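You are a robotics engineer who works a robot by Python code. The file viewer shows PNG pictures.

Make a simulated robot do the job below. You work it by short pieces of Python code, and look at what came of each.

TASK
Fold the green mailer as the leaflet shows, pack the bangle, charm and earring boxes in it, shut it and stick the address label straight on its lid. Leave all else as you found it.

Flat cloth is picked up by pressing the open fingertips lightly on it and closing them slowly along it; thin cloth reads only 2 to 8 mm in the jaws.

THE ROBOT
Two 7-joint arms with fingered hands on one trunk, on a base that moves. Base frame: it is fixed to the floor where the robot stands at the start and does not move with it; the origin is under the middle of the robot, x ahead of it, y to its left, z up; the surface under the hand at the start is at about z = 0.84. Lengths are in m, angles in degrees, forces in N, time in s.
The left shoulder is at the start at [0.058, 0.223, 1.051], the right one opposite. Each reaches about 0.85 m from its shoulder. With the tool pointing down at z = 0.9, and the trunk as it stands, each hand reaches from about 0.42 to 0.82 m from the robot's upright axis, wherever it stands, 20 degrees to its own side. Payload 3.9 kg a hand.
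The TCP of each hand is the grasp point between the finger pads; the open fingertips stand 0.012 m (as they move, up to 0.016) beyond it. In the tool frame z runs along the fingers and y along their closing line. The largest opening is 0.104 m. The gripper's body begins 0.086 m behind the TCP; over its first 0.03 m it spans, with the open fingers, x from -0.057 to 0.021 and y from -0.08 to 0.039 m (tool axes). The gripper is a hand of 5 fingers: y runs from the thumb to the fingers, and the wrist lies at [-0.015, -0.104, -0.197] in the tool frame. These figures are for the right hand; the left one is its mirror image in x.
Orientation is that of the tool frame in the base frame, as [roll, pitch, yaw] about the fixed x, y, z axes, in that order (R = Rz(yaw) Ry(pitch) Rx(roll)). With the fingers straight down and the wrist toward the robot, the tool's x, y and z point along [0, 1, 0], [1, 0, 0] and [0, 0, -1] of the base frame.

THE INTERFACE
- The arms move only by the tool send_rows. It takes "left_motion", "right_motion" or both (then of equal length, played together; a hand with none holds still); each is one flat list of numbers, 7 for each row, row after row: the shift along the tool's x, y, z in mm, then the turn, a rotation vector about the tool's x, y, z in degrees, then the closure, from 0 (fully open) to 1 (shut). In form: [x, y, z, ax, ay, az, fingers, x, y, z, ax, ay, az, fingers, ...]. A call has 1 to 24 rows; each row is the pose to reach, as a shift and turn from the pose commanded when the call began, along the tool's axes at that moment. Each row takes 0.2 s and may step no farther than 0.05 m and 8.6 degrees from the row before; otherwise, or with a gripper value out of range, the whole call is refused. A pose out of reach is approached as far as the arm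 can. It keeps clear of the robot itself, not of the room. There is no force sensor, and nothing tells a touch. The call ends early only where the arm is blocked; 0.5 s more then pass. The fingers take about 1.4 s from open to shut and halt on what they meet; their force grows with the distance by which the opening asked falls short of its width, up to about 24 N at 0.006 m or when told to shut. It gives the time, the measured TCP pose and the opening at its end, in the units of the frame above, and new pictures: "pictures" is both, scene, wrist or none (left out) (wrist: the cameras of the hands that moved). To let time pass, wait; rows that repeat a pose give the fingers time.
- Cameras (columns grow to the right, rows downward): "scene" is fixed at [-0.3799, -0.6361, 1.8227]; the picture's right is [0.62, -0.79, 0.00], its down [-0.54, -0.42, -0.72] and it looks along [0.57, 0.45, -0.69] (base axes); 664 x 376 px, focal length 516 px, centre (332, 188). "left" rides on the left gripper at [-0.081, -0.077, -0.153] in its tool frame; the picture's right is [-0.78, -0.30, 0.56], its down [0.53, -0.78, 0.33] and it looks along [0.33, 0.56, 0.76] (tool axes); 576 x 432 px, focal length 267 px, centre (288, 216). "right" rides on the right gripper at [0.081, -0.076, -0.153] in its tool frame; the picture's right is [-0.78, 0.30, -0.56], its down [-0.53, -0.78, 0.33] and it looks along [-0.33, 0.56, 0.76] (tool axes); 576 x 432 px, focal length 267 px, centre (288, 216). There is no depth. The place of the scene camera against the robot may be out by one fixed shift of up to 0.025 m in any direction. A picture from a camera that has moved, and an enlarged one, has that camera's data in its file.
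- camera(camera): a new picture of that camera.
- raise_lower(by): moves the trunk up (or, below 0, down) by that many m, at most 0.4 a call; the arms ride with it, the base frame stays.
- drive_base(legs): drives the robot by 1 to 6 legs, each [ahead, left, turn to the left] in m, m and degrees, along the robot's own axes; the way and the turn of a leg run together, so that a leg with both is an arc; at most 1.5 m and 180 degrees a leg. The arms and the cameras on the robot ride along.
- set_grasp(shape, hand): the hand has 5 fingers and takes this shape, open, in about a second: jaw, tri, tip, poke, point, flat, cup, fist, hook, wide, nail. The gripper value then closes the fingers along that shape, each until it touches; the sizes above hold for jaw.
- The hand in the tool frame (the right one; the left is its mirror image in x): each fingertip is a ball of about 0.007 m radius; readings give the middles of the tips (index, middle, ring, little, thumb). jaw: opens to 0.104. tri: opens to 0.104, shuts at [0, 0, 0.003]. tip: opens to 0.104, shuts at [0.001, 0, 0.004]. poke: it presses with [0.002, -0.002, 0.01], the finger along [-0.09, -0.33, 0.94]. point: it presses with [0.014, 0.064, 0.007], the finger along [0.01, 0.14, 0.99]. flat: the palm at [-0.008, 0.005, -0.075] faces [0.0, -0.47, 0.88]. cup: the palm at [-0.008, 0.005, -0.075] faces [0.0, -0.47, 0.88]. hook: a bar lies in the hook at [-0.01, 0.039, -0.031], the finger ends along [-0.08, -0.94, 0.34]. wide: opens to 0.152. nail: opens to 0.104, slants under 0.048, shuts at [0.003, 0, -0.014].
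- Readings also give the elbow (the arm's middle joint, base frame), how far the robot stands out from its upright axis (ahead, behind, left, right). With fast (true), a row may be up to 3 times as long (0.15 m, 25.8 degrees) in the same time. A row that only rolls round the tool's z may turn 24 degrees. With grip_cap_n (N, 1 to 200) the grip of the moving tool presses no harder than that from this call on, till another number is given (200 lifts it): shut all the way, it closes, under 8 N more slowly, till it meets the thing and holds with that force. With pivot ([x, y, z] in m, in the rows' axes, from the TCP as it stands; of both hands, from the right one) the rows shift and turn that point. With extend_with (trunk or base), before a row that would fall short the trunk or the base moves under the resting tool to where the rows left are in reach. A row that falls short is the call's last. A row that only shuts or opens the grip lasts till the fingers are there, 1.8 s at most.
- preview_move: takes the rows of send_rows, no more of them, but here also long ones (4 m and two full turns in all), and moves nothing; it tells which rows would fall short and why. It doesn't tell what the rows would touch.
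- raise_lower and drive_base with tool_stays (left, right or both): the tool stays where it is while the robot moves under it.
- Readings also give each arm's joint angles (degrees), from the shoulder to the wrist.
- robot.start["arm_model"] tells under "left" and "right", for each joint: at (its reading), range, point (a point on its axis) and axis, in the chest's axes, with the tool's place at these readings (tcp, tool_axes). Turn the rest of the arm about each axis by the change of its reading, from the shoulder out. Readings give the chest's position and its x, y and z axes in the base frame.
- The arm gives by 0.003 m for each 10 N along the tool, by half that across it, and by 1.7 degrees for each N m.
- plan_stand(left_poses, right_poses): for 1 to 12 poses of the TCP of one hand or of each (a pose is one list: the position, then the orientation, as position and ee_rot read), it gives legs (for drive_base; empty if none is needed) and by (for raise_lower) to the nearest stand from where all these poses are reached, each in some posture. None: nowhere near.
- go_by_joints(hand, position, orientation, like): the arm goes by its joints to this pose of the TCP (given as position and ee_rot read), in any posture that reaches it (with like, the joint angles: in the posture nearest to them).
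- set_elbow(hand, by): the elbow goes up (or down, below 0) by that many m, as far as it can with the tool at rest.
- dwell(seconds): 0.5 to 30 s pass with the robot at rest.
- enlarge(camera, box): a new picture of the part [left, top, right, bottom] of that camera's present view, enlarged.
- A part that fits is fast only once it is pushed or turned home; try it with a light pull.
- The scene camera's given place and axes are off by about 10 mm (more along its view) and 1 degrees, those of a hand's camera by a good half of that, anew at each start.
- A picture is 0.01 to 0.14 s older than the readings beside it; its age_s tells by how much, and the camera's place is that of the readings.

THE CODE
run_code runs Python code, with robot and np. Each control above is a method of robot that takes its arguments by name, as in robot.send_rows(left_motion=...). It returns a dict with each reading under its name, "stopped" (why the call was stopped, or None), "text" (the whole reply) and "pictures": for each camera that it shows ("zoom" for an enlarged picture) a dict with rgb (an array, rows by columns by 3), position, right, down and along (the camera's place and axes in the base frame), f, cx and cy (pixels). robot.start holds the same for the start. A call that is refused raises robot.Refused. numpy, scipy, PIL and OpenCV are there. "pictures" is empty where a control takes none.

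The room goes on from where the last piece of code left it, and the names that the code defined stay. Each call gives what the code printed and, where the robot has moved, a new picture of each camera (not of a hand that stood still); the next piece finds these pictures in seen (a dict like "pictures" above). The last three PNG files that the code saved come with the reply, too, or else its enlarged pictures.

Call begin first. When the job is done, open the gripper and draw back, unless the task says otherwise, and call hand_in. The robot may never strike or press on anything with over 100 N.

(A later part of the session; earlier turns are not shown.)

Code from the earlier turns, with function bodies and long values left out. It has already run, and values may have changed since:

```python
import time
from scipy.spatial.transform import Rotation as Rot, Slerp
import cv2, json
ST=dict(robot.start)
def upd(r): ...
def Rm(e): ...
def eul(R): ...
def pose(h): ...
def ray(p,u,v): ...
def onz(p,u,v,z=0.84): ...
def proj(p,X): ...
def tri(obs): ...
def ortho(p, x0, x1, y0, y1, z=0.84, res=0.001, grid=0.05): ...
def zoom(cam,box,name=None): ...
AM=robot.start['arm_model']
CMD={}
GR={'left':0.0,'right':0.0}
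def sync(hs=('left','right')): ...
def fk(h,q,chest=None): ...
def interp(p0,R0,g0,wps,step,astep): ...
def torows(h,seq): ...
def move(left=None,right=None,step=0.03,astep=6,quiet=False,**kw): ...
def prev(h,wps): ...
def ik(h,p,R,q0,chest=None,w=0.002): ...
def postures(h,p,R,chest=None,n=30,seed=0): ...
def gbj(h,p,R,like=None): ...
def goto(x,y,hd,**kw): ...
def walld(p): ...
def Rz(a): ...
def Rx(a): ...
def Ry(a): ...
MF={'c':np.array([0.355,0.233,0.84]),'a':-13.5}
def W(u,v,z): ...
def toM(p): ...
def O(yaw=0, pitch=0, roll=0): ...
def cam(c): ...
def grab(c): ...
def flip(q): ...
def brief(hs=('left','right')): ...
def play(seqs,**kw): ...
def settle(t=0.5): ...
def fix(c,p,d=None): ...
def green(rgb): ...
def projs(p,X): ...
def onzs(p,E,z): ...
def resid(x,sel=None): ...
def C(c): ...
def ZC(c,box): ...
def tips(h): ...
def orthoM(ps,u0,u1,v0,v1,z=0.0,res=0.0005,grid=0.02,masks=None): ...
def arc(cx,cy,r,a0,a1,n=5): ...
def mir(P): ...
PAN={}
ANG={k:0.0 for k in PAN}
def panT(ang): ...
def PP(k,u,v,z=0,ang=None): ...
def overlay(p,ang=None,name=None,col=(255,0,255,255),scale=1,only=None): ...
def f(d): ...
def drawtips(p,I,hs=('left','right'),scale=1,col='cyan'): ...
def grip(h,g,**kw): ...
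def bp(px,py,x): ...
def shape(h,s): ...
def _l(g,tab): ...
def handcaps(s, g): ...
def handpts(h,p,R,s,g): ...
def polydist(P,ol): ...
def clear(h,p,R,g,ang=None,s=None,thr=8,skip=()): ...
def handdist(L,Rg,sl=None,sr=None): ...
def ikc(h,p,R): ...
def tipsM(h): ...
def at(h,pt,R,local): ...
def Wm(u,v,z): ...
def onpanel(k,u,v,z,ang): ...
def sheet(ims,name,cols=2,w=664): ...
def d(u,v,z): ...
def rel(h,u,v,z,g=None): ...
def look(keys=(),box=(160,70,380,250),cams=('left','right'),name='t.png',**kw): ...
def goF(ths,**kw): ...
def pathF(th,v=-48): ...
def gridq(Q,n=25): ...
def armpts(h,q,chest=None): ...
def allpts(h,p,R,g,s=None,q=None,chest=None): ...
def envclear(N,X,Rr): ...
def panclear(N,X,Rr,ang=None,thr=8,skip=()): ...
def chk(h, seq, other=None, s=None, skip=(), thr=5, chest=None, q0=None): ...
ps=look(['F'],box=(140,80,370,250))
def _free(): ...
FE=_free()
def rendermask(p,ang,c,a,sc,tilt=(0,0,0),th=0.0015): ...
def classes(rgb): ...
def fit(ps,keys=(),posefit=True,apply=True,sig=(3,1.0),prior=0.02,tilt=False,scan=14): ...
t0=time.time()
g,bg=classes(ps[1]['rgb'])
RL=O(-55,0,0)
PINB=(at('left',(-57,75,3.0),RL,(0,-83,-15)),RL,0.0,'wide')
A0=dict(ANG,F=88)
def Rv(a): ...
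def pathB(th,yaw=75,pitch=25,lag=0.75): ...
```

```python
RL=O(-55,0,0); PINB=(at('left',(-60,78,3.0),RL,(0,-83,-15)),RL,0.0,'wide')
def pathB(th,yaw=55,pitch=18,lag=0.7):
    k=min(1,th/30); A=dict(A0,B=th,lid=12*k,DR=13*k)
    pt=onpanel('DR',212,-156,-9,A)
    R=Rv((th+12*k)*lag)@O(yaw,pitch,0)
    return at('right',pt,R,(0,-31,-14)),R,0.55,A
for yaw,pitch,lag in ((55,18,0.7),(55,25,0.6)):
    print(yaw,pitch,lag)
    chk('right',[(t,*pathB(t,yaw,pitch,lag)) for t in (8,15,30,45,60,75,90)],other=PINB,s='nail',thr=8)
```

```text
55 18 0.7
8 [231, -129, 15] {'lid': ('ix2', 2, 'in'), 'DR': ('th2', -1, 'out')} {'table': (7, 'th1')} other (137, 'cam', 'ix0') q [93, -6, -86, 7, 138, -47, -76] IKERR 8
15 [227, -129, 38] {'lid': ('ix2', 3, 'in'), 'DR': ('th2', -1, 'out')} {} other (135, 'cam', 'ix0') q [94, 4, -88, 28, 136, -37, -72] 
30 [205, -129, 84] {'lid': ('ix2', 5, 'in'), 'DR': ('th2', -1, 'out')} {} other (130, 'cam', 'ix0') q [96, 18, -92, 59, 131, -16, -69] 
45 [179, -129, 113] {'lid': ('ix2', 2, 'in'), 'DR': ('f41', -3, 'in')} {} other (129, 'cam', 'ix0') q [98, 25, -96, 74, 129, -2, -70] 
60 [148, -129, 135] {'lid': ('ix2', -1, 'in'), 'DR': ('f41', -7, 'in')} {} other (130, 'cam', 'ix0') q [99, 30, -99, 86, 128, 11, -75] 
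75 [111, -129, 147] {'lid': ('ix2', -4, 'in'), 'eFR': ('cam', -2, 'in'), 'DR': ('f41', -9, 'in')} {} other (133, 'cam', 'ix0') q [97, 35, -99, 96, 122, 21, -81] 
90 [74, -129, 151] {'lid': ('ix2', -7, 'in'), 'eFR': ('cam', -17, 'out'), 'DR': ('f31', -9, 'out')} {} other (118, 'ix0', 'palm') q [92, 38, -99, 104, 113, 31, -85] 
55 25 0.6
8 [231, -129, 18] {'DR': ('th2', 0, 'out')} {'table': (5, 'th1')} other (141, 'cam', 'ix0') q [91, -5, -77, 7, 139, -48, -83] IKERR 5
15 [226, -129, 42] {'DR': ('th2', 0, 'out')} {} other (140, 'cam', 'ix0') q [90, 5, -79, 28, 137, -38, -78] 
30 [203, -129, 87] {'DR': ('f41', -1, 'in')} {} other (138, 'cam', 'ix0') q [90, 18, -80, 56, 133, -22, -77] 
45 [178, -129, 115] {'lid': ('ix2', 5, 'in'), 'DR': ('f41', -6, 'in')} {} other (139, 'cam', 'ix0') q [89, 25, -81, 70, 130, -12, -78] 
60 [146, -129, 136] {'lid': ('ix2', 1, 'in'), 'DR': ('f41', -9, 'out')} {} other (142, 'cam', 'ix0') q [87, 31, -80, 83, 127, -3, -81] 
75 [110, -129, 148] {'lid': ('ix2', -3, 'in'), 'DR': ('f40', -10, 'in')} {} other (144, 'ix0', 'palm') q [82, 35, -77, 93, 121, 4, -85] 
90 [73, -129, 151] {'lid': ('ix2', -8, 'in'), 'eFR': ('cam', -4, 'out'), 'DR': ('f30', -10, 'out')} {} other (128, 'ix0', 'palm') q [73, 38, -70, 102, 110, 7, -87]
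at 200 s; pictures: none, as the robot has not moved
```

```python
def chestat(x,y,hd,dz=0):
    x0,y0,h0=ST['robot x, y, heading']; R=Rz(hd-h0); cp=np.array(ST['chest position']); cR=np.array(ST['chest axes']).T
    return np.array([x,y,dz])+R@(cp-[x0,y0,0]), R@cR
def pathB(th,yaw=72,pitch=18,lag=0.83):
    k=min(1,th/30); A=dict(A0,B=th,lid=13*k,DR=14*k)
    pt=onpanel('DR',245,-163,-9,A)
    R=Rv((th+13*k)*lag)@O(yaw,pitch,0)
    return at('right',pt,R,(0,-31,-14)),R,0.55,A
ch=chestat(-0.165,0.20,12)
chk('left',[('hold',*CMD['left'],1,None),('lift',CMD['left'][0]+d(10,0,110),CMD['left'][1],1,None)],chest=ch,skip=('F',))
chk('left',[('pin',PINB[0],RL,0,dict(A0,B=92,lid=15))],s='wide',skip=('base',),thr=12,chest=ch)
chk('right',[(t,*pathB(t)) for t in (8,15,30,45,60,75,90)],other=PINB,s='nail',thr=8,chest=ch)
```

```text
hold [-79, 14, 42] {} {} other (133, 'cam', 'cam') q [105, 19, -92, 121, 58, -87, 91] 
lift [-69, 14, 152] {} {} other (79, 'cam', 'cam') q [115, 19, -81, 114, 73, -92, 83] 
pin [-12, 10, -12] {'F': ('th2', 8, 'in'), 'B': ('f42', -3, 'in')} {'table': (-5, 'f22')} other (200, 'ix0', 'ix2') q [91, 26, -87, 99, 78, -55, 10] 
8 [254, -131, 21] {'lid': ('ix2', 5, 'in'), 'DR': ('th1', -1, 'out')} {'leaf': (54, 'fore')} other (184, 'ix0', 'f42') q [88, 30, -71, 36, 125, -59, -78] 
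15 [248, -132, 50] {'lid': ('ix2', 7, 'in'), 'DR': ('th2', 0, 'out')} {'leaf': (40, 'fore')} other (180, 'ix0', 'f41') q [87, 38, -70, 52, 122, -50, -75] 
30 [218, -131, 106] {'DR': ('th2', 0, 'out')} {'leaf': (47, 'fore')} other (169, 'ix0', 'f40') q [85, 50, -69, 78, 115, -33, -74] 
45 [186, -131, 139] {'DR': ('th2', 0, 'out')} {} other (161, 'ix0', 'f40') q [84, 58, -70, 93, 108, -21, -72] 
60 [147, -131, 162] {'DR': ('th2', 0, 'out')} {} other (154, 'ix0', 'palm') q [83, 65, -72, 106, 93, -9, -64] 
75 [103, -131, 174] {'DR': ('th2', 0, 'out')} {} other (135, 'ix0', 'palm') q [95, 72, -92, 117, 115, 10, -95] 
90 [58, -131, 175] {'DR': ('th2', 0, 'out')} {} other (116, 'ix0', 'palm') q [90, 76, -94, 126, 102, 22, -97]
at 200 s; pictures: none, as the robot has not moved
```

```python
def summ(h,seq,s=None,chest=None,q0=None):
    q=np.array(ST[h+'_joint angles'] if q0 is None else q0,float); lo,hi=np.array(AM[h]['range']).T; out={}; E=0;mar=99;j6=99
    for lab,p,R,g,A in seq:
        q,e=ik(h,p,R,q,chest); E=max(E,e); mar=min(mar,np.minimum(q-lo,hi-q).min()); j6=min(j6,abs(q[5]))
        for k,v in envclear(*allpts(h,p,R,g,s,q,chest)).items():
            if k!='table': out[k]=min(out.get(k,999),v[0])
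    return 'err %.0f margin %.0f j6min %.0f'%(E,mar,j6),{k:v for k,v in out.items() if v<200}
for b in ((-0.16,0.25,8),(-0.14,0.25,5),(-0.15,0.28,8),(-0.13,0.22,3)):
    ch=chestat(*b)
    print(b,summ('left',[('hold',*CMD['left'],1,None),('lift',CMD['left'][0]+d(10,0,110),CMD['left'][1],1,None),('pin',PINB[0],RL,0,None)],chest=ch),summ('right',[(t,*pathB(t)) for t in (8,15,30,45,60,75,90)],s='nail',chest=ch))
```

```text
(-0.16, 0.25, 8) ('err 0 margin 18 j6min 55', {'wall': 65}) ('err 0 margin 22 j6min 8', {'leaf': 60, 'disp': 66})
(-0.14, 0.25, 5) ('err 0 margin 15 j6min 55', {'wall': 51}) ('err 0 margin 20 j6min 7', {'leaf': 53, 'disp': 66})
(-0.15, 0.28, 8) ('err 0 margin 16 j6min 56', {'wall': 53}) ('err 0 margin 21 j6min 13', {'leaf': 63, 'disp': 66})
(-0.13, 0.22, 3) ('err 0 margin 12 j6min 54', {'wall': 52}) ('err 0 margin 18 j6min 7', {'leaf': 42, 'disp': 66})
at 200 s; pictures: none, as the robot has not moved
```

```python
def brief(hs=('left','right')):
    for h in hs:
        p,R=pose(h); e=Rz(MF['a']).T@(p-CMD[h][0])
        ec={k:v for k,v in envclear(*allpts(h,p,R,GR[h],q=ST[h+'_joint angles'])).items() if k!='table' and v[0]<100}
        print(h,'M',np.round(toM(p)*1000,1),'err',np.round(e*1000,1),'deg %.1f'%np.degrees(Rot.from_matrix(R.T@CMD[h][1]).magnitude()),'w',ST[h+'_width'],'elbz %.2f'%ST[h+'_elbow'][2],'q',np.round(ST[h+'_joint angles']).astype(int).tolist(),ec)
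grip('left',0.55); settle(); move(left=rel('left',0,0,85),step=0.02)
move(right=(Wm(-60,-230,190),O(20,0,0),0.55))
goto(-0.16,0.25,9); brief()
ANG['F']=88; ps=look(['F'],box=(140,80,370,250))
```

```text
left M [-77.7  16.  125.4] err [ 0.9  2.1 -1.6] deg 0.3 w 0.0458 elbz 1.14 q [116, 45, -86, 128, 72, -94, 87] {}
right M [ -60.6 -229.3  187.6] err [-0.6  0.7 -2.4] deg 0.5 w 0.0404 elbz 1.19 q [130, 44, -97, 111, 91, -67, 44] {}
base [-0.1583, 0.2524, 9.4] None
left M [-75.7 204.  125.5] err [0. 0. 0.] deg 0.0 w 0.0458 elbz 1.14 q [115, 45, -86, 128, 72, -94, 87] {'wall': (-14, 'elbow')}
right M [  1.3 -30.1 187.5] err [0. 0. 0.] deg 0.0 w 0.0486 elbz 1.19 q [130, 44, -97, 111, 91, -68, 44] {}
fit du 2.6 dv 0.0 dyaw -0.09 {'F': 83.4}  cost 316
at 207 s; pictures: scene, right, left, t.png
```

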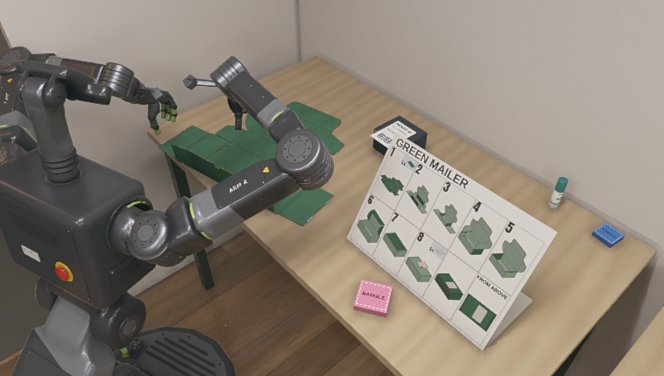

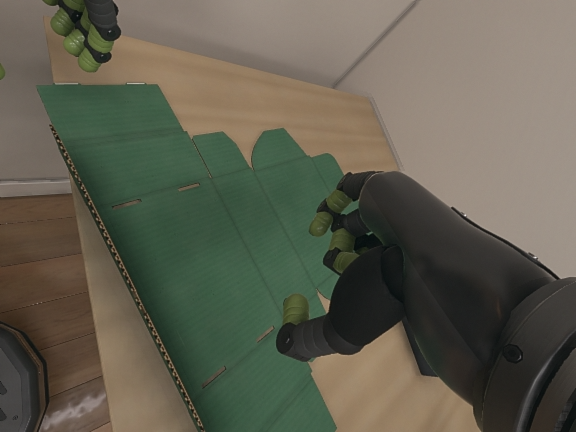

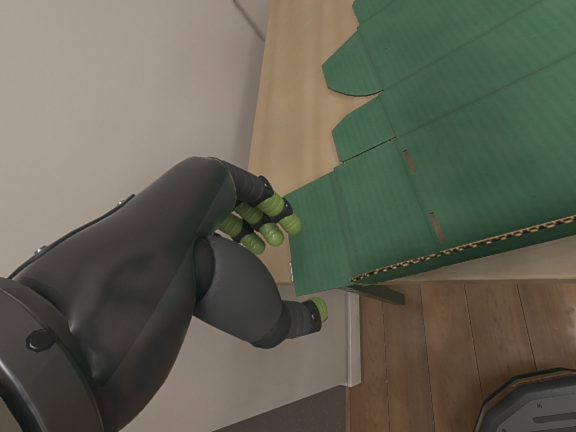

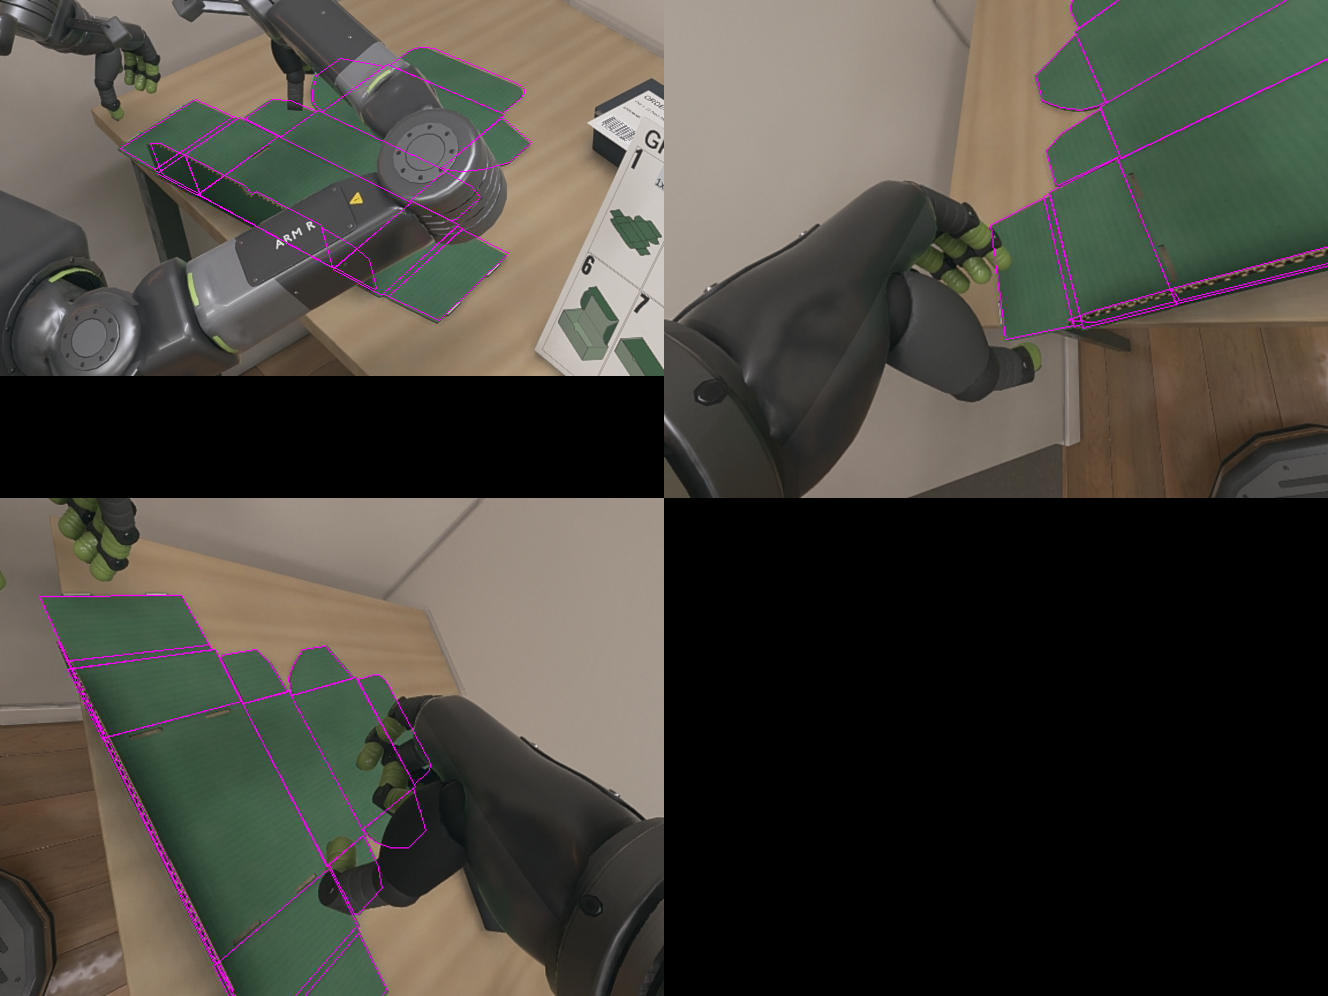

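```python
print(ST['left_elbow'],ST['stands out'])
_goto=goto
def goto(x,y,hd,force=False,**kw):
    x0,y0,h0=ST['robot x, y, heading']; P={h:allpts(h,*pose(h),GR[h],q=ST[h+'_joint angles']) for h in ('left','right')}; worst={}
    stops=[(x0+(x-x0)*t,y0+(y-y0)*t,h0) for t in np.linspace(0,1,12)]+[(x,y,h0+(hd-h0)*t) for t in np.linspace(0,1,8)]
    for (a,b,c) in stops:
        for h,(N,X,Rr) in P.items():
            if kw.get('tool_stays') in (h,'both'): continue
            Y=(X-[x0,y0,0])@Rz(c-h0).T+[a,b,0]; e=envclear(N,Y,Rr); e.update({k:(v[1],v[0]) for k,v in panclear(N,Y,Rr,thr=30,skip=kw.get('skip',())).items()})
            for k,v in e.items():
                if v[0]<worst.get((h,k),(999,))[0]: worst[(h,k)]=v
    kw.pop('skip',None)
    bad={k:v for k,v in worst.items() if v[0]<20}
    if bad and not force: print('NOT DRIVING',bad); return None
    return _goto(x,y,hd,**kw)
move(right=(Wm(0,-190,190),O(30,0,0),0.55))
move(left=[(Wm(-70,130,130),O(8,0,0),0.55),(Wm(-82,12,125),O(0,0,0),0.55)],step=0.02)
print(ST['left_elbow'])
```

```text
[0.0549, 0.728, 1.1352] [0.554, 0.42, 0.504, 0.501]
right M [  -1.5 -190.   189.7] err [-1.5 -0.  -0.3] deg 0.3 w 0.0486 elbz 1.14 q [131, 68, -96, 114, 96, -73, 26] {}
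left M [-83.6   9.9 124. ] err [-1.6 -2.1 -1. ] deg 0.2 w 0.0458 elbz 1.16 q [115, 12, -85, 115, 71, -94, 95] {}
[0.1552, 0.579, 1.1569]
at 212 s; pictures: scene, right, left
```

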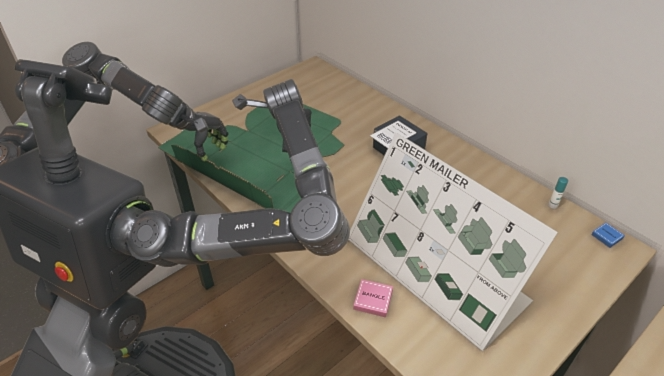

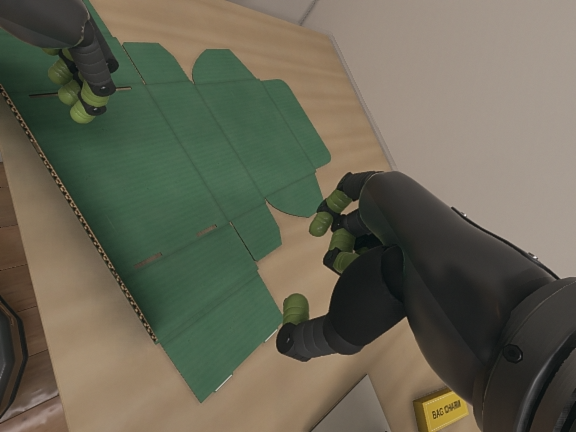

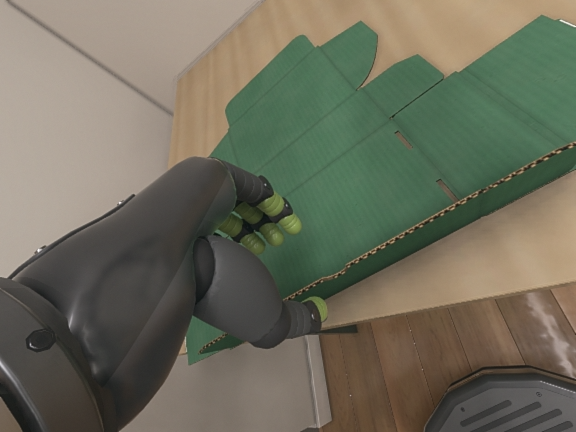

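```python
move(left=(Wm(-82,12,45),O(),0.55),step=0.015)
grip('left',1.0,grip_cap_n=14); settle(0.5)
p0=CMD['left'][0].copy(); LP0=p0
def liftL(hh):
    al=np.degrees(np.arcsin(hh/457)); 
    return (LP0+d(457*(1-np.cos(np.radians(al)))+45*np.sin(np.radians(al)),0,hh),O(0,-al*0.7,0),1.0)
move(left=[liftL(hh) for hh in range(10,111,10)],step=0.012); settle(1.0)
ps=[ZC('scene',(140,60,370,230)),C('left'),C('right')]
sheet([overlay(p) for p in ps],'t.png')
```

```text
left M [-82.9  11.7  45.1] err [-0.9 -0.3  0.1] deg 0.2 w 0.0458 elbz 1.11 q [107, 12, -94, 118, 60, -90, 100] {}
left M [-58.2  12.4 156.7] err [-0.4  0.4  1.7] deg 0.2 w 0.0001 elbz 1.17 q [115, 12, -82, 101, 82, -94, 82] {}
at 221 s; pictures: scene, left, t.png
```

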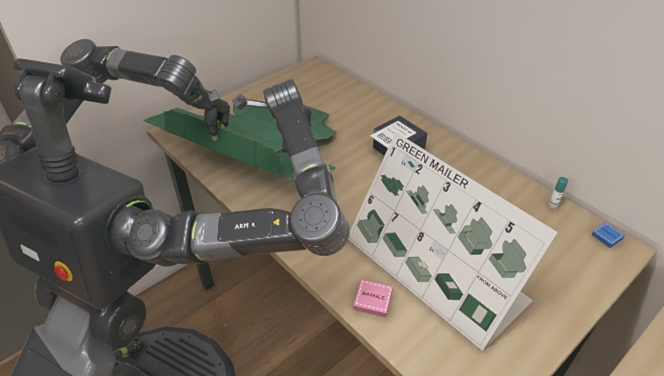

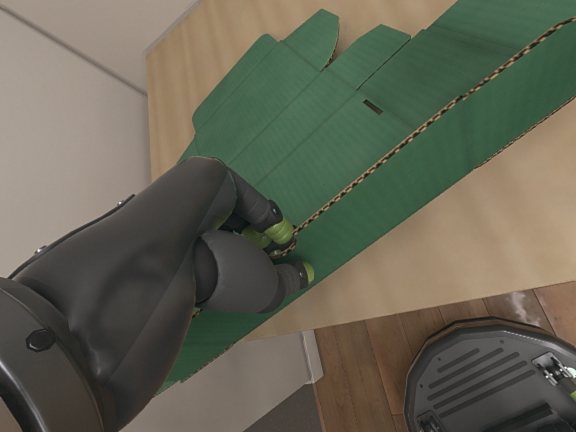

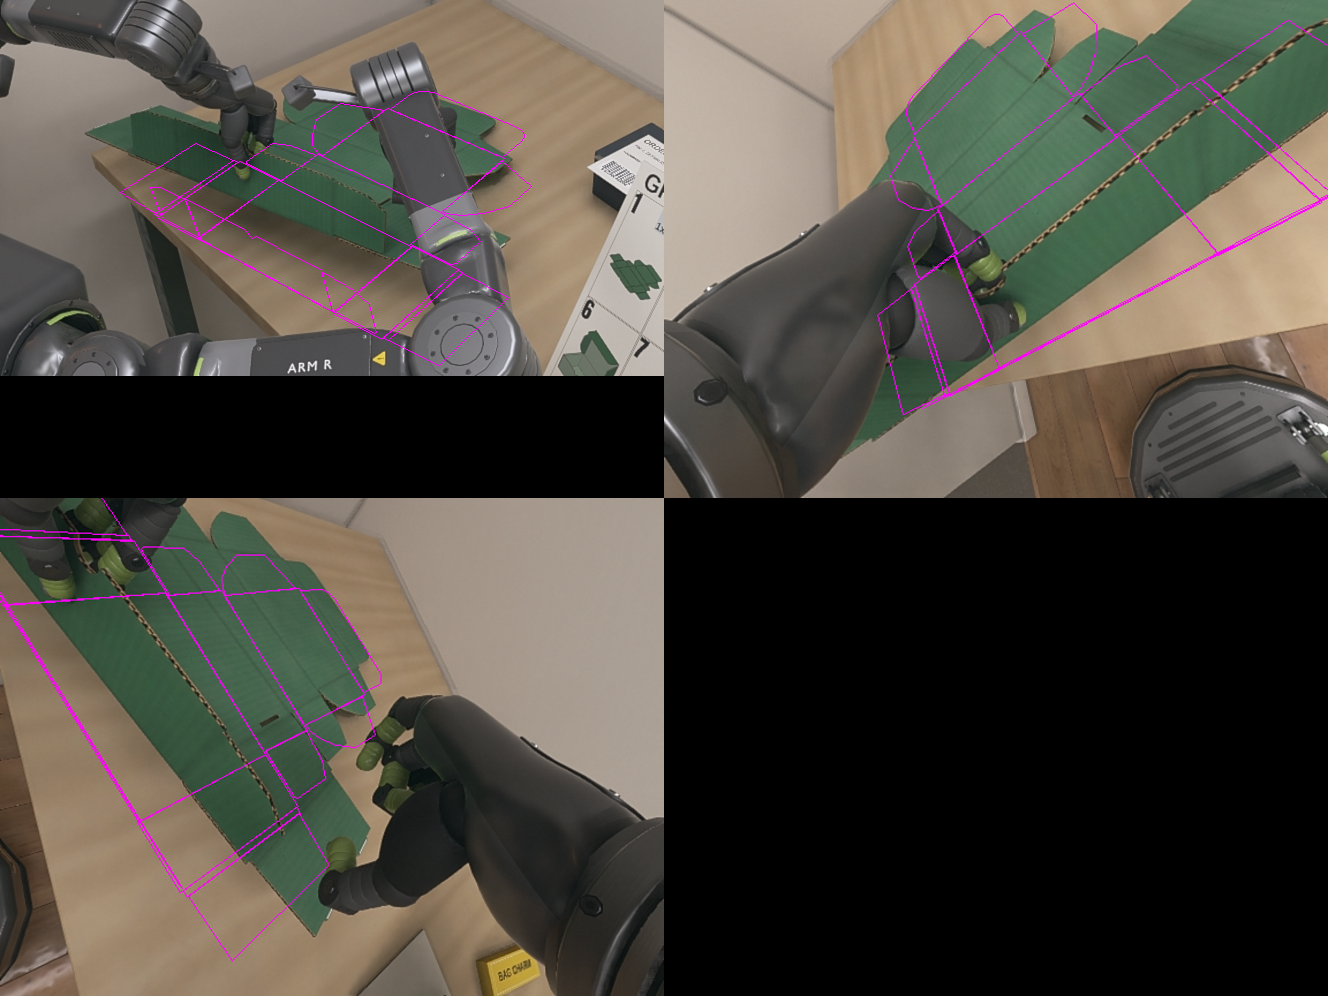

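```python
def panT(ang):
    T={}
    for k,(par,hp,ax,ol) in PAN.items():
        if par is None:
            A=np.eye(4); A[:3,:3]=Rx(ang.get('rx',0))@Ry(ang.get('ry',0)); A[2,3]=ang.get('dz',0)/1000; T[k]=A; continue
        R=Rot.from_rotvec(np.r_[ax,0]*np.radians(ang.get(k,0))).as_matrix(); p=np.r_[hp,0]/1000
        A=np.eye(4);A[:3,:3]=R;A[:3,3]=p-R@p; T[k]=T[par]@A
    return T
MF0=dict(MF); ANG.update(rx=0,ry=16,dz=88,B=3,lid=2,F=86); MF['c']=Wm(9,8,0); MF['a']+=6
fit(ps,['rx','ry','dz','B','lid','F'],sig=(6,3),scan=0)
fit(ps,['rx','ry','dz','B','lid','F','SR','SL'],scan=6)
sheet([overlay(p) for p in ps],'t.png')
for uv in ((188,-158),(220,-178.5),(275,-178.5)): print(np.round(PP('DR',*uv)*1000))
print(np.round(PP('tuck',380,0)*1000),MF,MF0)
```

```text
fit du -2.6 dv 5.1 dyaw 0.37 {'rx': 0.7, 'ry': 16.6, 'dz': 89.7, 'B': 2.0, 'lid': 1.7, 'F': 82.4}  cost 69
fit du -0.1 dv -0.2 dyaw 0.05 {'rx': 0.8, 'ry': 16.7, 'dz': 89.5, 'B': 2.4, 'lid': 1.6, 'F': 82.3, 'SR': 0.1, 'SL': 0.2}  cost 140
[ 181. -157.   39.]
[ 213. -178.   31.]
[ 266. -178.   19.]
[369.   1.  -1.] {'c': array([0.3482, 0.2702, 0.8432]), 'a': np.float64(8.440124228425166)} {'c': array([0.3429, 0.2575, 0.8432]), 'a': np.float64(2.0182866080090127)}
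at 221 s; pictures: t.png
```

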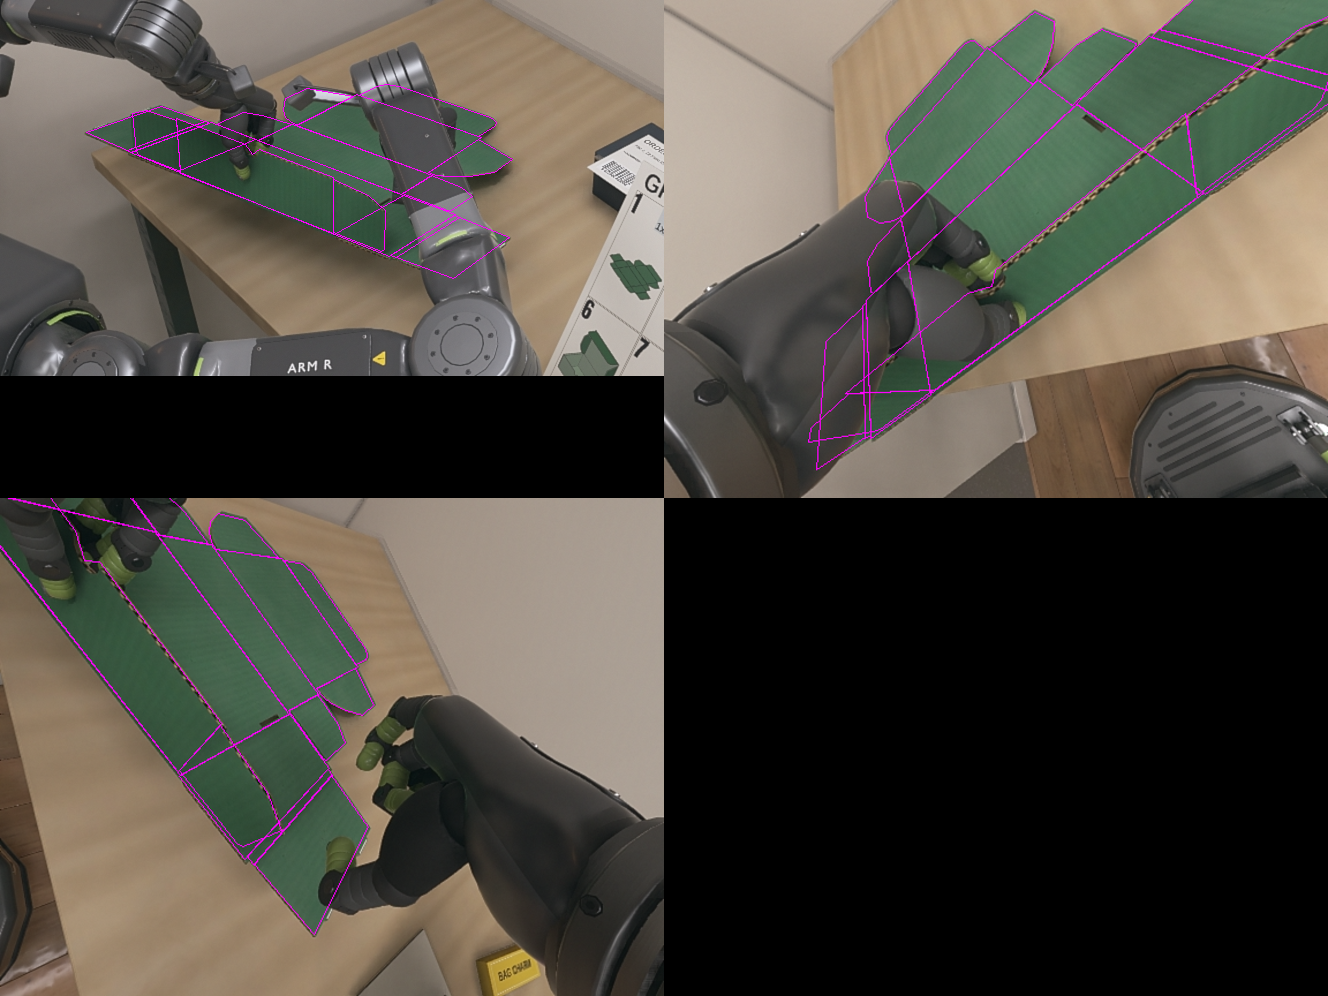

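```python
pL,RL_=CMD['left']
move(left=(pL,Rz(-7)@RL_,1.0),astep=1.5); settle()
MF['c']=pL+Rz(-7)@(MF['c']-pL); MF['a']-=7
ps=look(['rx','ry','dz','B','lid','F'],box=(140,60,370,230),scan=0)
def underDR(v,dz=0):
    pt=onpanel('DR',243,v,-10.5+dz,ANG); R=O(72,18,0)
    return at('right',pt,R,(0,-31,-14)),R,0.55,None
print(MF, onpanel('DR',243,-163,-10.5,ANG))
chk('right',[('hi',underDR(-200)[0]+d(0,0,90),*underDR(-200)[1:]),('out',*underDR(-200)),('in',*underDR(-163))],thr=15)
```

```text
left M [-63.5   5.6 155.6] err [-0.3 -1.   0.6] deg 0.3 w 0.0001 elbz 1.16 q [114, 13, -81, 102, 82, -92, 74] {}
fit du -1.2 dv -1.9 dyaw 1.75 {'rx': -0.4, 'ry': 17.7, 'dz': 87.0, 'B': 3.2, 'lid': 2.1, 'F': 83.6}  cost 181
{'c': array([0.3469, 0.2605, 0.8432]), 'a': np.float64(3.187319575227745)} [ 232.5791 -163.5131   16.1556]
hi [243, -168, 103] {} {} other (119, 'elbow', 'cam') q [101, 21, -82, 7, 135, -80, -82] IKERR 12
out [243, -168, 13] {'eFR': ('elbow', 14, 'out'), 'DR': ('ix2', 4, 'in')} {'disp': (41, 'heel'), 'table': (10, 'th1')} other (139, 'elbow', 'cam') q [92, 20, -81, 7, 137, -75, -88] IKERR 13
in [243, -131, 12] {'lid': ('ix2', 4, 'in'), 'eFR': ('elbow', -2, 'out'), 'DR': ('th1', -1, 'out')} {'disp': (54, 'heel'), 'table': (10, 'th1')} other (124, 'elbow', 'cam') q [93, 17, -82, 7, 138, -74, -86] IKERR 9
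at 223 s; pictures: scene, left, t.png
```

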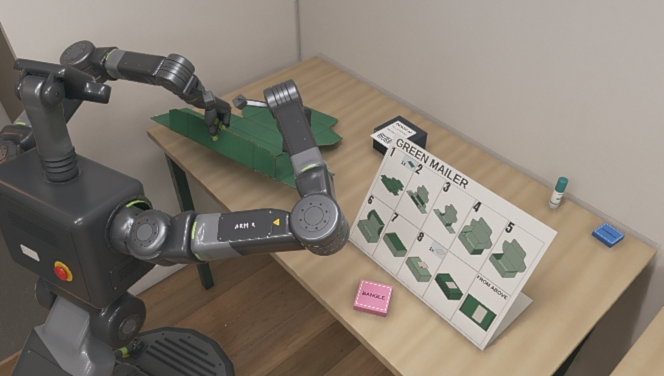

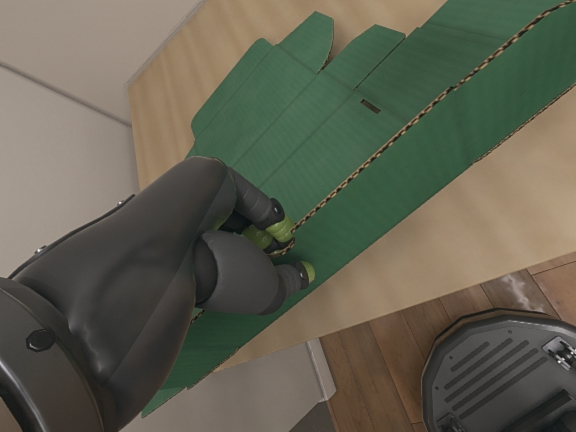

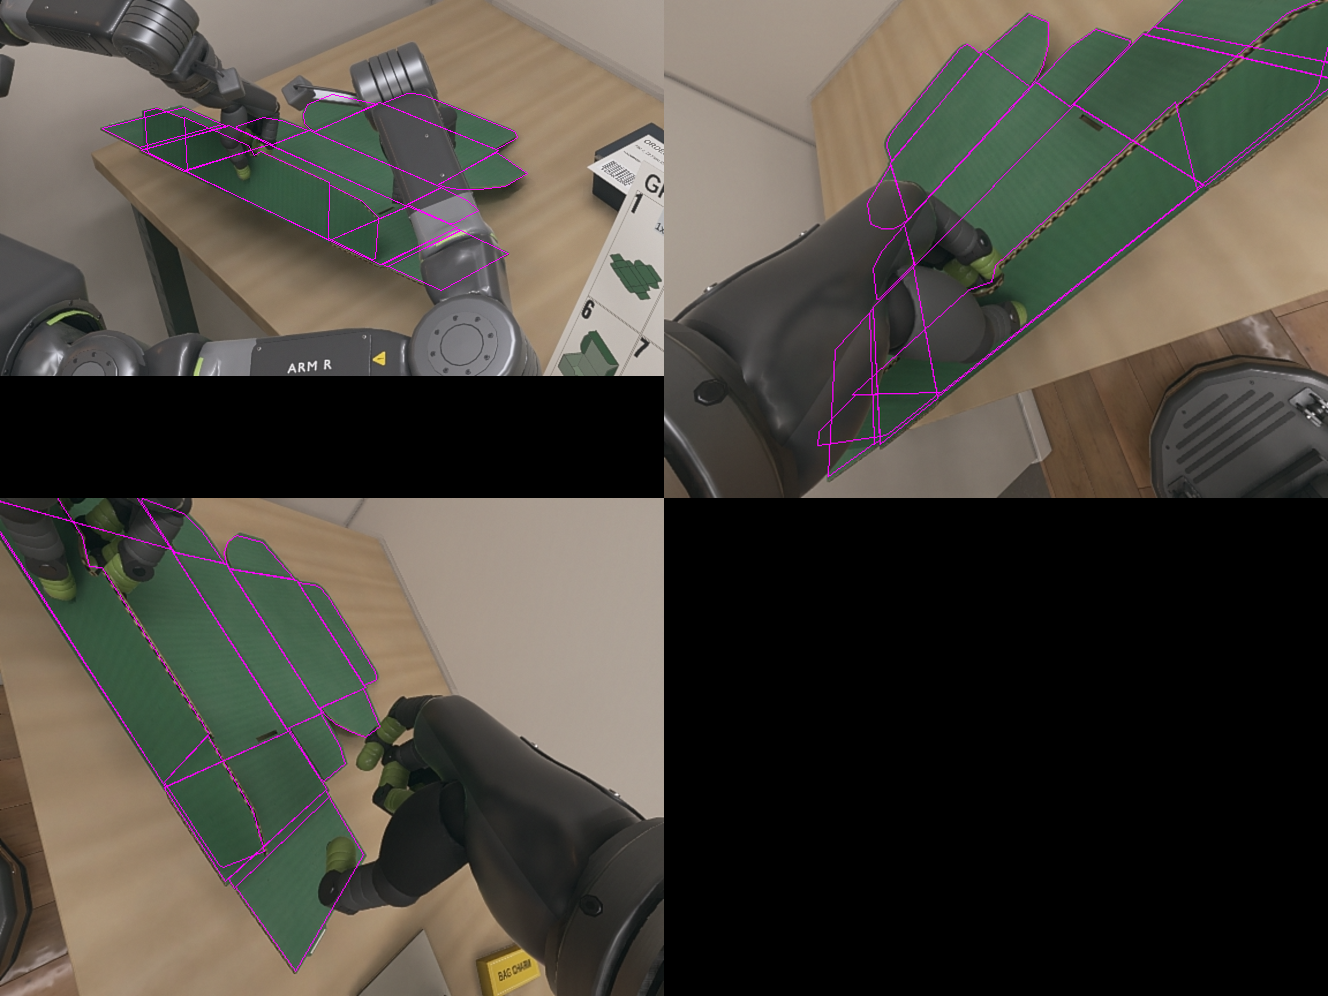

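```python
print(ST['chest position'],ST['chest axes'])
keep=dict(CMD)
r=upd(robot.raise_lower(by=0.08,tool_stays='both')); print(r['stopped'],ST['chest position'],ST['chest axes'],ST['trunk travel left (down, up)'])
brief()
for b in ((-0.158,0.252,9.4),(-0.12,0.25,9),(-0.10,0.24,9)):
    ch=chestat(*b); print(b)
    chk('right',[('out',*underDR(-200)),('in',*underDR(-163))],thr=25,chest=ch,other=(*CMD['left'],1,'jaw'))
    print(summ('left',[('lift',*CMD['left'],1,None),('low',LP0,O(-7),1,None),('pin',PINB[0],RL,0,None)],chest=ch),summ('right',[(t,*pathB(t)) for t in (8,15,30,45,60,75,90)],s='nail',chest=ch))
```

```text
[-0.1448, 0.2527, 1.0743] [[0.9767, 0.1574, -0.1459], [-0.1589, 0.9873, 0.0016], [0.1443, 0.0216, 0.9893]]
None [-0.1712, 0.2473, 1.1565] [[0.9858, 0.1587, -0.0547], [-0.1589, 0.9873, 0.0017], [0.0543, 0.007, 0.9985]] [-0.271, 0.121]
left M [-61.4   8.9 155.1] err [ 0.3 -1.4  0.1] deg 0.3 w 0.0001 elbz 1.21 q [102, 14, -90, 101, 73, -83, 75] {}
right M [  -9.2 -192.1  187.9] err [-1.1  0.7 -2.1] deg 0.4 w 0.0486 elbz 1.20 q [116, 68, -104, 114, 85, -60, 27] {}
(-0.158, 0.252, 9.4)
out [243, -168, 13] {'DR': ('ix2', 4, 'in')} {'disp': (41, 'heel'), 'table': (10, 'th1')} other (115, 'elbow', 'cam') q [80, 19, -92, 7, 151, -64, -95] IKERR 36
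in [243, -131, 12] {'lid': ('ix2', 4, 'in'), 'DR': ('th1', -1, 'out')} {'disp': (54, 'heel'), 'table': (10, 'th1')} other (100, 'elbow', 'cam') q [80, 16, -92, 7, 152, -62, -94] IKERR 33
('err 0 margin 31 j6min 42', {'wall': 92}) ('err 25 margin 0 j6min 13', {'leaf': 77, 'disp': 62})
(-0.12, 0.25, 9)
out [243, -168, 13] {'DR': ('ix2', 4, 'in')} {'disp': (41, 'heel'), 'table': (10, 'th1')} other (123, 'elbow', 'cam') q [81, 19, -104, 7, 164, -69, -96] IKERR 14
in [243, -131, 12] {'lid': ('ix2', 4, 'in'), 'eFR': ('elbow', 21, 'out'), 'DR': ('th1', -1, 'out')} {'disp': (54, 'heel'), 'table': (10, 'th1')} other (107, 'elbow', 'cam') q [81, 16, -104, 7, 163, -68, -94] IKERR 10
('err 0 margin 23 j6min 38', {'wall': 75}) ('err 2 margin 5 j6min 10', {'leaf': 66, 'disp': 62})
(-0.1, 0.24, 9)
out [243, -168, 13] {'DR': ('ix2', 4, 'in')} {'disp': (41, 'heel'), 'table': (10, 'th1')} other (130, 'upper', 'cam') q [80, 19, -91, 7, 151, -72, -94] 
in [243, -131, 12] {'lid': ('ix2', 4, 'in'), 'DR': ('th1', -1, 'out')} {'disp': (54, 'heel'), 'table': (10, 'th1')} other (138, 'upper', 'cam') q [80, 21, -92, 19, 150, -64, -89] 
('err 0 margin 18 j6min 35', {'wall': 73}) ('err 0 margin 22 j6min 8', {'leaf': 55, 'disp': 62})
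at 225 s; pictures: scene
```

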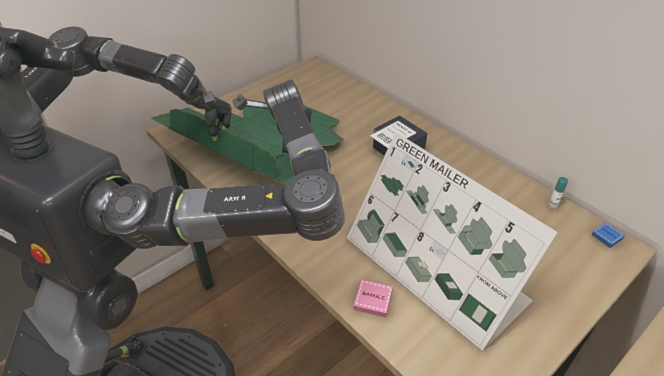

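```python
keep=dict(CMD)
r=goto(-0.082,0.248,9.4,tool_stays='both'); brief()
ps=look(['rx','ry','dz','B','lid'],box=(140,60,370,230),scan=0)
chk('right',[('hi',underDR(-200)[0]+d(0,0,90),*underDR(-200)[1:]),('out',*underDR(-200)),('in',*underDR(-163))],thr=25)
```

```text
base [-0.0851, 0.2435, 9.2] None
left M [-63.2   9.9 156.1] err [0. 0. 0.] deg 0.0 w 0.0001 elbz 1.21 q [104, 16, -89, 117, 74, -87, 88] {}
right M [ -10.7 -191.6  189.7] err [0. 0. 0.] deg 0.0 w 0.0486 elbz 1.20 q [121, 75, -104, 130, 83, -65, 36] {}
fit du -1.7 dv 1.7 dyaw -0.03 {'rx': -0.4, 'ry': 17.7, 'dz': 88.7, 'B': 3.2, 'lid': 1.7}  cost 158
hi [243, -168, 104] {} {'leaf': (50, 'fore')} other (167, 'upper', 'cam') q [87, 37, -87, 43, 140, -64, -75] 
out [243, -168, 14] {'DR': ('ix2', 4, 'in')} {'leaf': (48, 'fore'), 'disp': (44, 'heel'), 'table': (11, 'th1')} other (161, 'upper', 'cam') q [78, 32, -85, 33, 142, -63, -86] 
in [243, -131, 13] {'lid': ('ix2', 4, 'in'), 'DR': ('th1', -1, 'out')} {'disp': (57, 'heel'), 'table': (11, 'th1')} other (157, 'upper', 'cam') q [78, 31, -86, 38, 141, -58, -82]
at 227 s; pictures: scene, t.png
```

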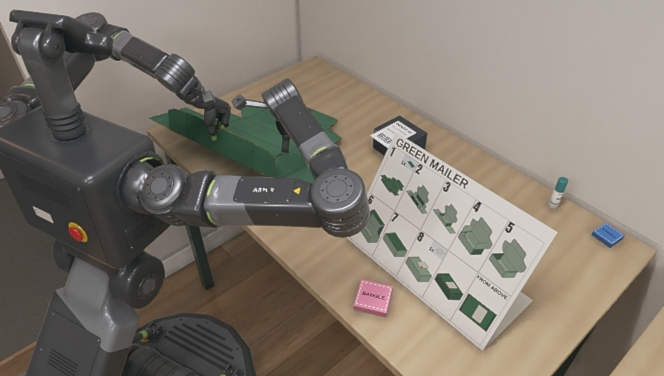

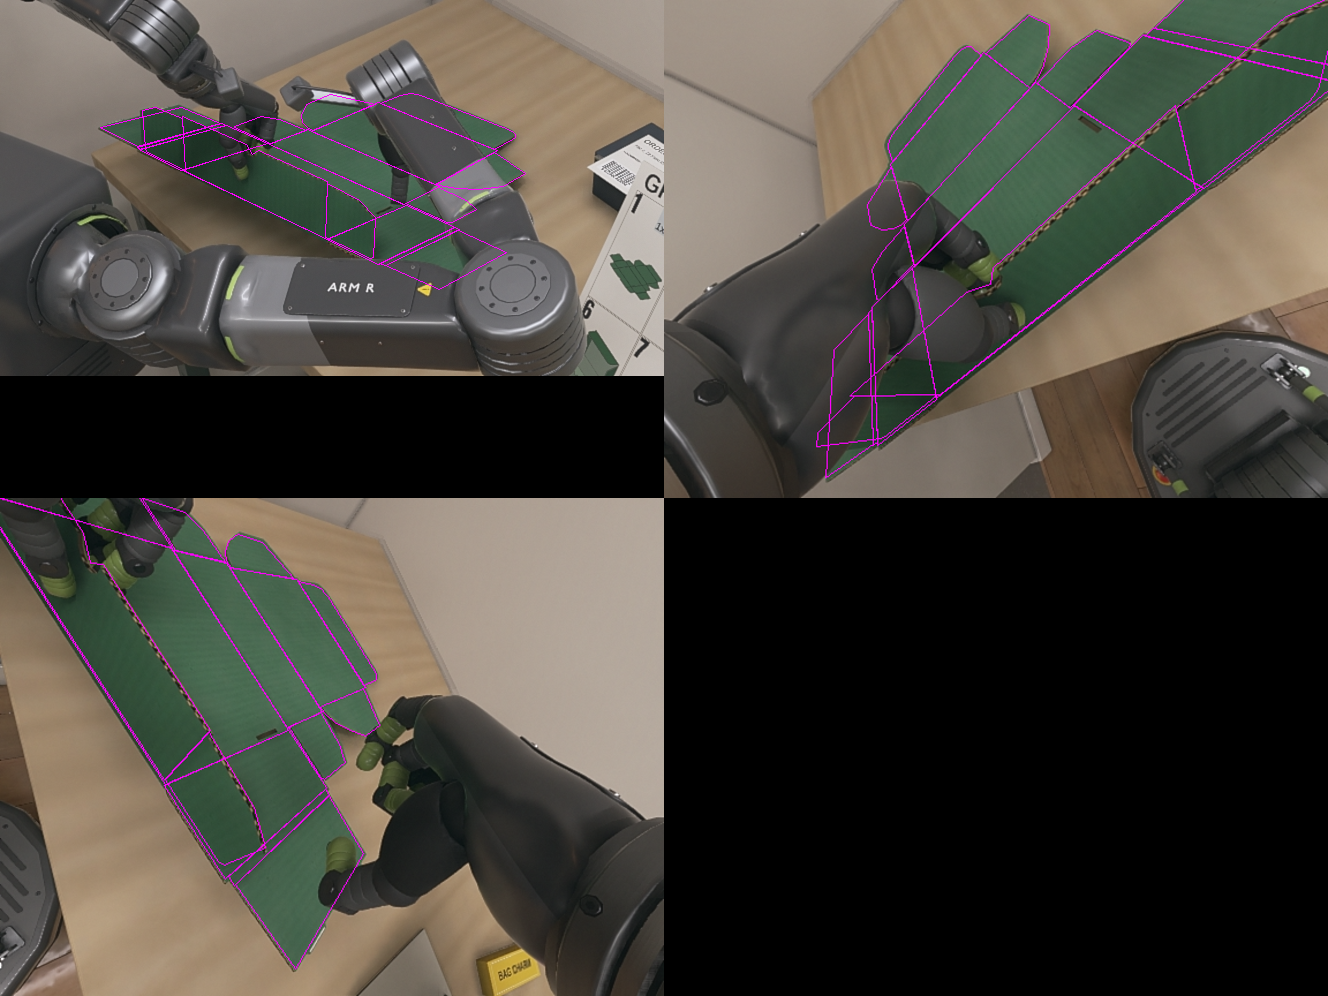

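```python
def pathcheck(seqs,skip=(),every=2):
    n=max(len(s) for s in seqs.values()); Q={h:np.array(ST[h+'_joint angles'],float) for h in ('left','right')}; worst={}
    P={h:allpts(h,*CMD[h],GR[h],q=Q[h]) for h in ('left','right')}
    for i in sorted(set(list(range(0,n,every))+[n-1])):
        for h,s in seqs.items():
            p,R,g=s[min(i,len(s)-1)]; Q[h],e=ik(h,p,R,Q[h]); P[h]=allpts(h,p,R,g,q=Q[h])
            o=envclear(*P[h]); o['ik']=(-round(e),'')
            if skip!='all': o.update({k:(v[1],v[0]) for k,v in panclear(*P[h],thr=6,skip=skip).items()})
            for k,v in o.items():
                if v[0]<worst.get((h,k),(999,))[0]: worst[(h,k)]=(*v,i)
        dd=np.linalg.norm(P['left'][1][:,None]-P['right'][1],axis=-1)-P['left'][2][:,None]-P['right'][2]; a,b=np.unravel_index(dd.argmin(),dd.shape)
        if dd[a,b]*1000<worst.get(('both','self'),(999,))[0]: worst[('both','self')]=(round(dd[a,b]*1000),str(P['left'][0][a])+'/'+str(P['right'][0][b]),i)
    lim={'leaf':15,'disp':6,'wall':12,'back':15,'table':-9,'ik':-4,'self':2}
    bad={k:v for k,v in worst.items() if v[0]<lim.get(k[1],0)}
    near={k:v for k,v in worst.items() if k not in bad and v[0]<lim.get(k[1],0)+(25 if k[1] in('leaf','wall','back','self','disp') else 3) and k[1]!='ik'}
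    return bad,near
def go(left=None,right=None,step=0.03,astep=6,skip=(),force=False,dry=False,quiet=False,**kw):
    seqs={}
    for h,w in (('left',left),('right',right)):
        if w is None: continue
        if isinstance(w,tuple): w=[w]
        seqs[h]=interp(*CMD[h],GR[h],[x[:3] for x in w],step,astep)
    bad,near=pathcheck(seqs,skip)
    if near and not quiet: print('near',near)
    if bad: print('BAD',bad)
    if dry: return not bad
    if bad and not force: raise RuntimeError('path refused')
    ok=play(seqs,**kw)
    if not ok: raise RuntimeError('stopped')
    if not quiet: brief(list(seqs))
    return ok
o=underDR(-198)
go(right=[(Wm(130,-170,170),O(50,8,0),0.55),(o[0]+d(0,0,80),o[1],0.55)])
go(right=(o[0]+d(0,0,1),o[1],0.55),step=0.012,skip=('DR',)); settle()
print(tipsM('right'))
ps=look(None,box=(270,100,400,190),cams=('right',))
```

```text
right M [ 240.5 -165.2   90.1] err [-2.3  1.2 -3.6] deg 0.2 w 0.0486 elbz 1.11 q [84, 38, -83, 45, 136, -63, -75] {'leaf': (45, 'fore'), 'disp': (78, 'f41')}
right M [ 243.2 -166.    11.1] err [ 0.4  0.4 -3.6] deg 0.0 w 0.0486 elbz 1.07 q [76, 33, -78, 35, 136, -63, -84] {'leaf': (46, 'fore'), 'disp': (43, 'heel')}
[[ 250.4 -142.2   33.9]
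 [ 246.2 -186.4   56.3]
 [ 259.7 -196.3   60.7]
 [ 268.1 -202.    68. ]
 [ 231.5 -197.9   14.6]]
at 232 s; pictures: scene, right, t.png
```

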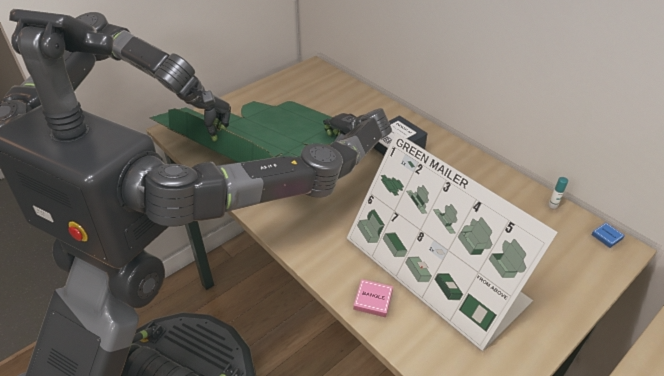

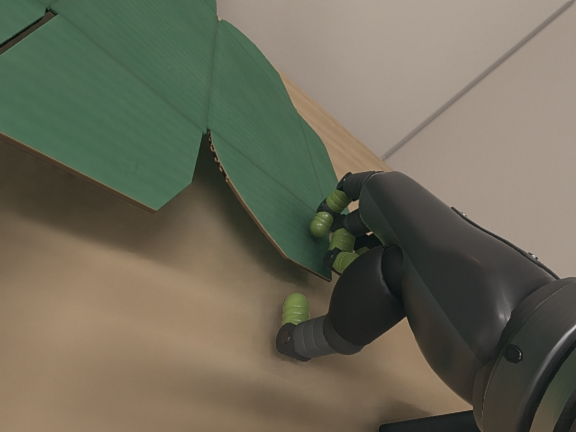

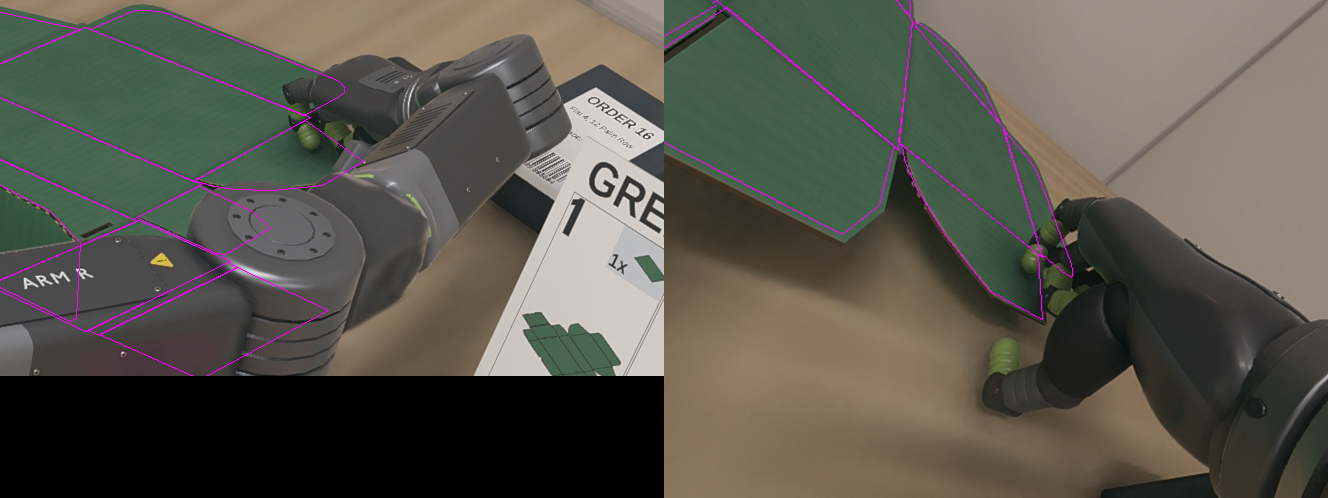

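```python
go(right=rel('right',0,36,2),step=0.008,skip='all'); settle(); print(tipsM('right'))
a1=C('right')
# lower the front, keeping the flap's place over the thumb
pL,RL_=CMD['left']; hz=toM(pL)[2]*1000
wps=[]
for t in np.linspace(0.1,1,10):
    hh=110*(1-t)
    wps.append((pL+d(-(22*(1-(1-t)**1.4)),0,-110*t),Rv(7.6*t)@RL_,1.0))
go(left=wps,step=0.012,skip='all'); settle(1.0)
ANG.update(ry=-3,dz=5,B=0,lid=0)
ps=look(['rx','ry','dz','B','lid','DR'],box=(140,80,370,250),scan=0,sig=(5,1.5))
```

```text
right M [ 243.3 -130.8   14.5] err [ 0.5 -0.4 -2.2] deg 0.2 w 0.0486 elbz 1.08 q [77, 32, -82, 39, 137, -58, -81] {'leaf': (65, 'fore'), 'disp': (57, 'heel')}
[[ 250.7 -107.    37.7]
 [ 246.3 -151.1   60.2]
 [ 259.8 -161.    64.6]
 [ 268.2 -166.7   71.9]
 [ 231.8 -162.7   18.4]]
left M [-85.    9.   46.5] err [-1.6  0.8  0.4] deg 0.3 w 0.0001 elbz 1.15 q [95, 14, -103, 126, 50, -87, 103] {}
fit du -8.2 dv -3.1 dyaw 0.47 {'rx': 0.1, 'ry': 0.7, 'dz': 6.1, 'B': 8.7, 'lid': -1.5, 'DR': 3.6}  cost 295
at 237 s; pictures: scene, right, left, t.png
```

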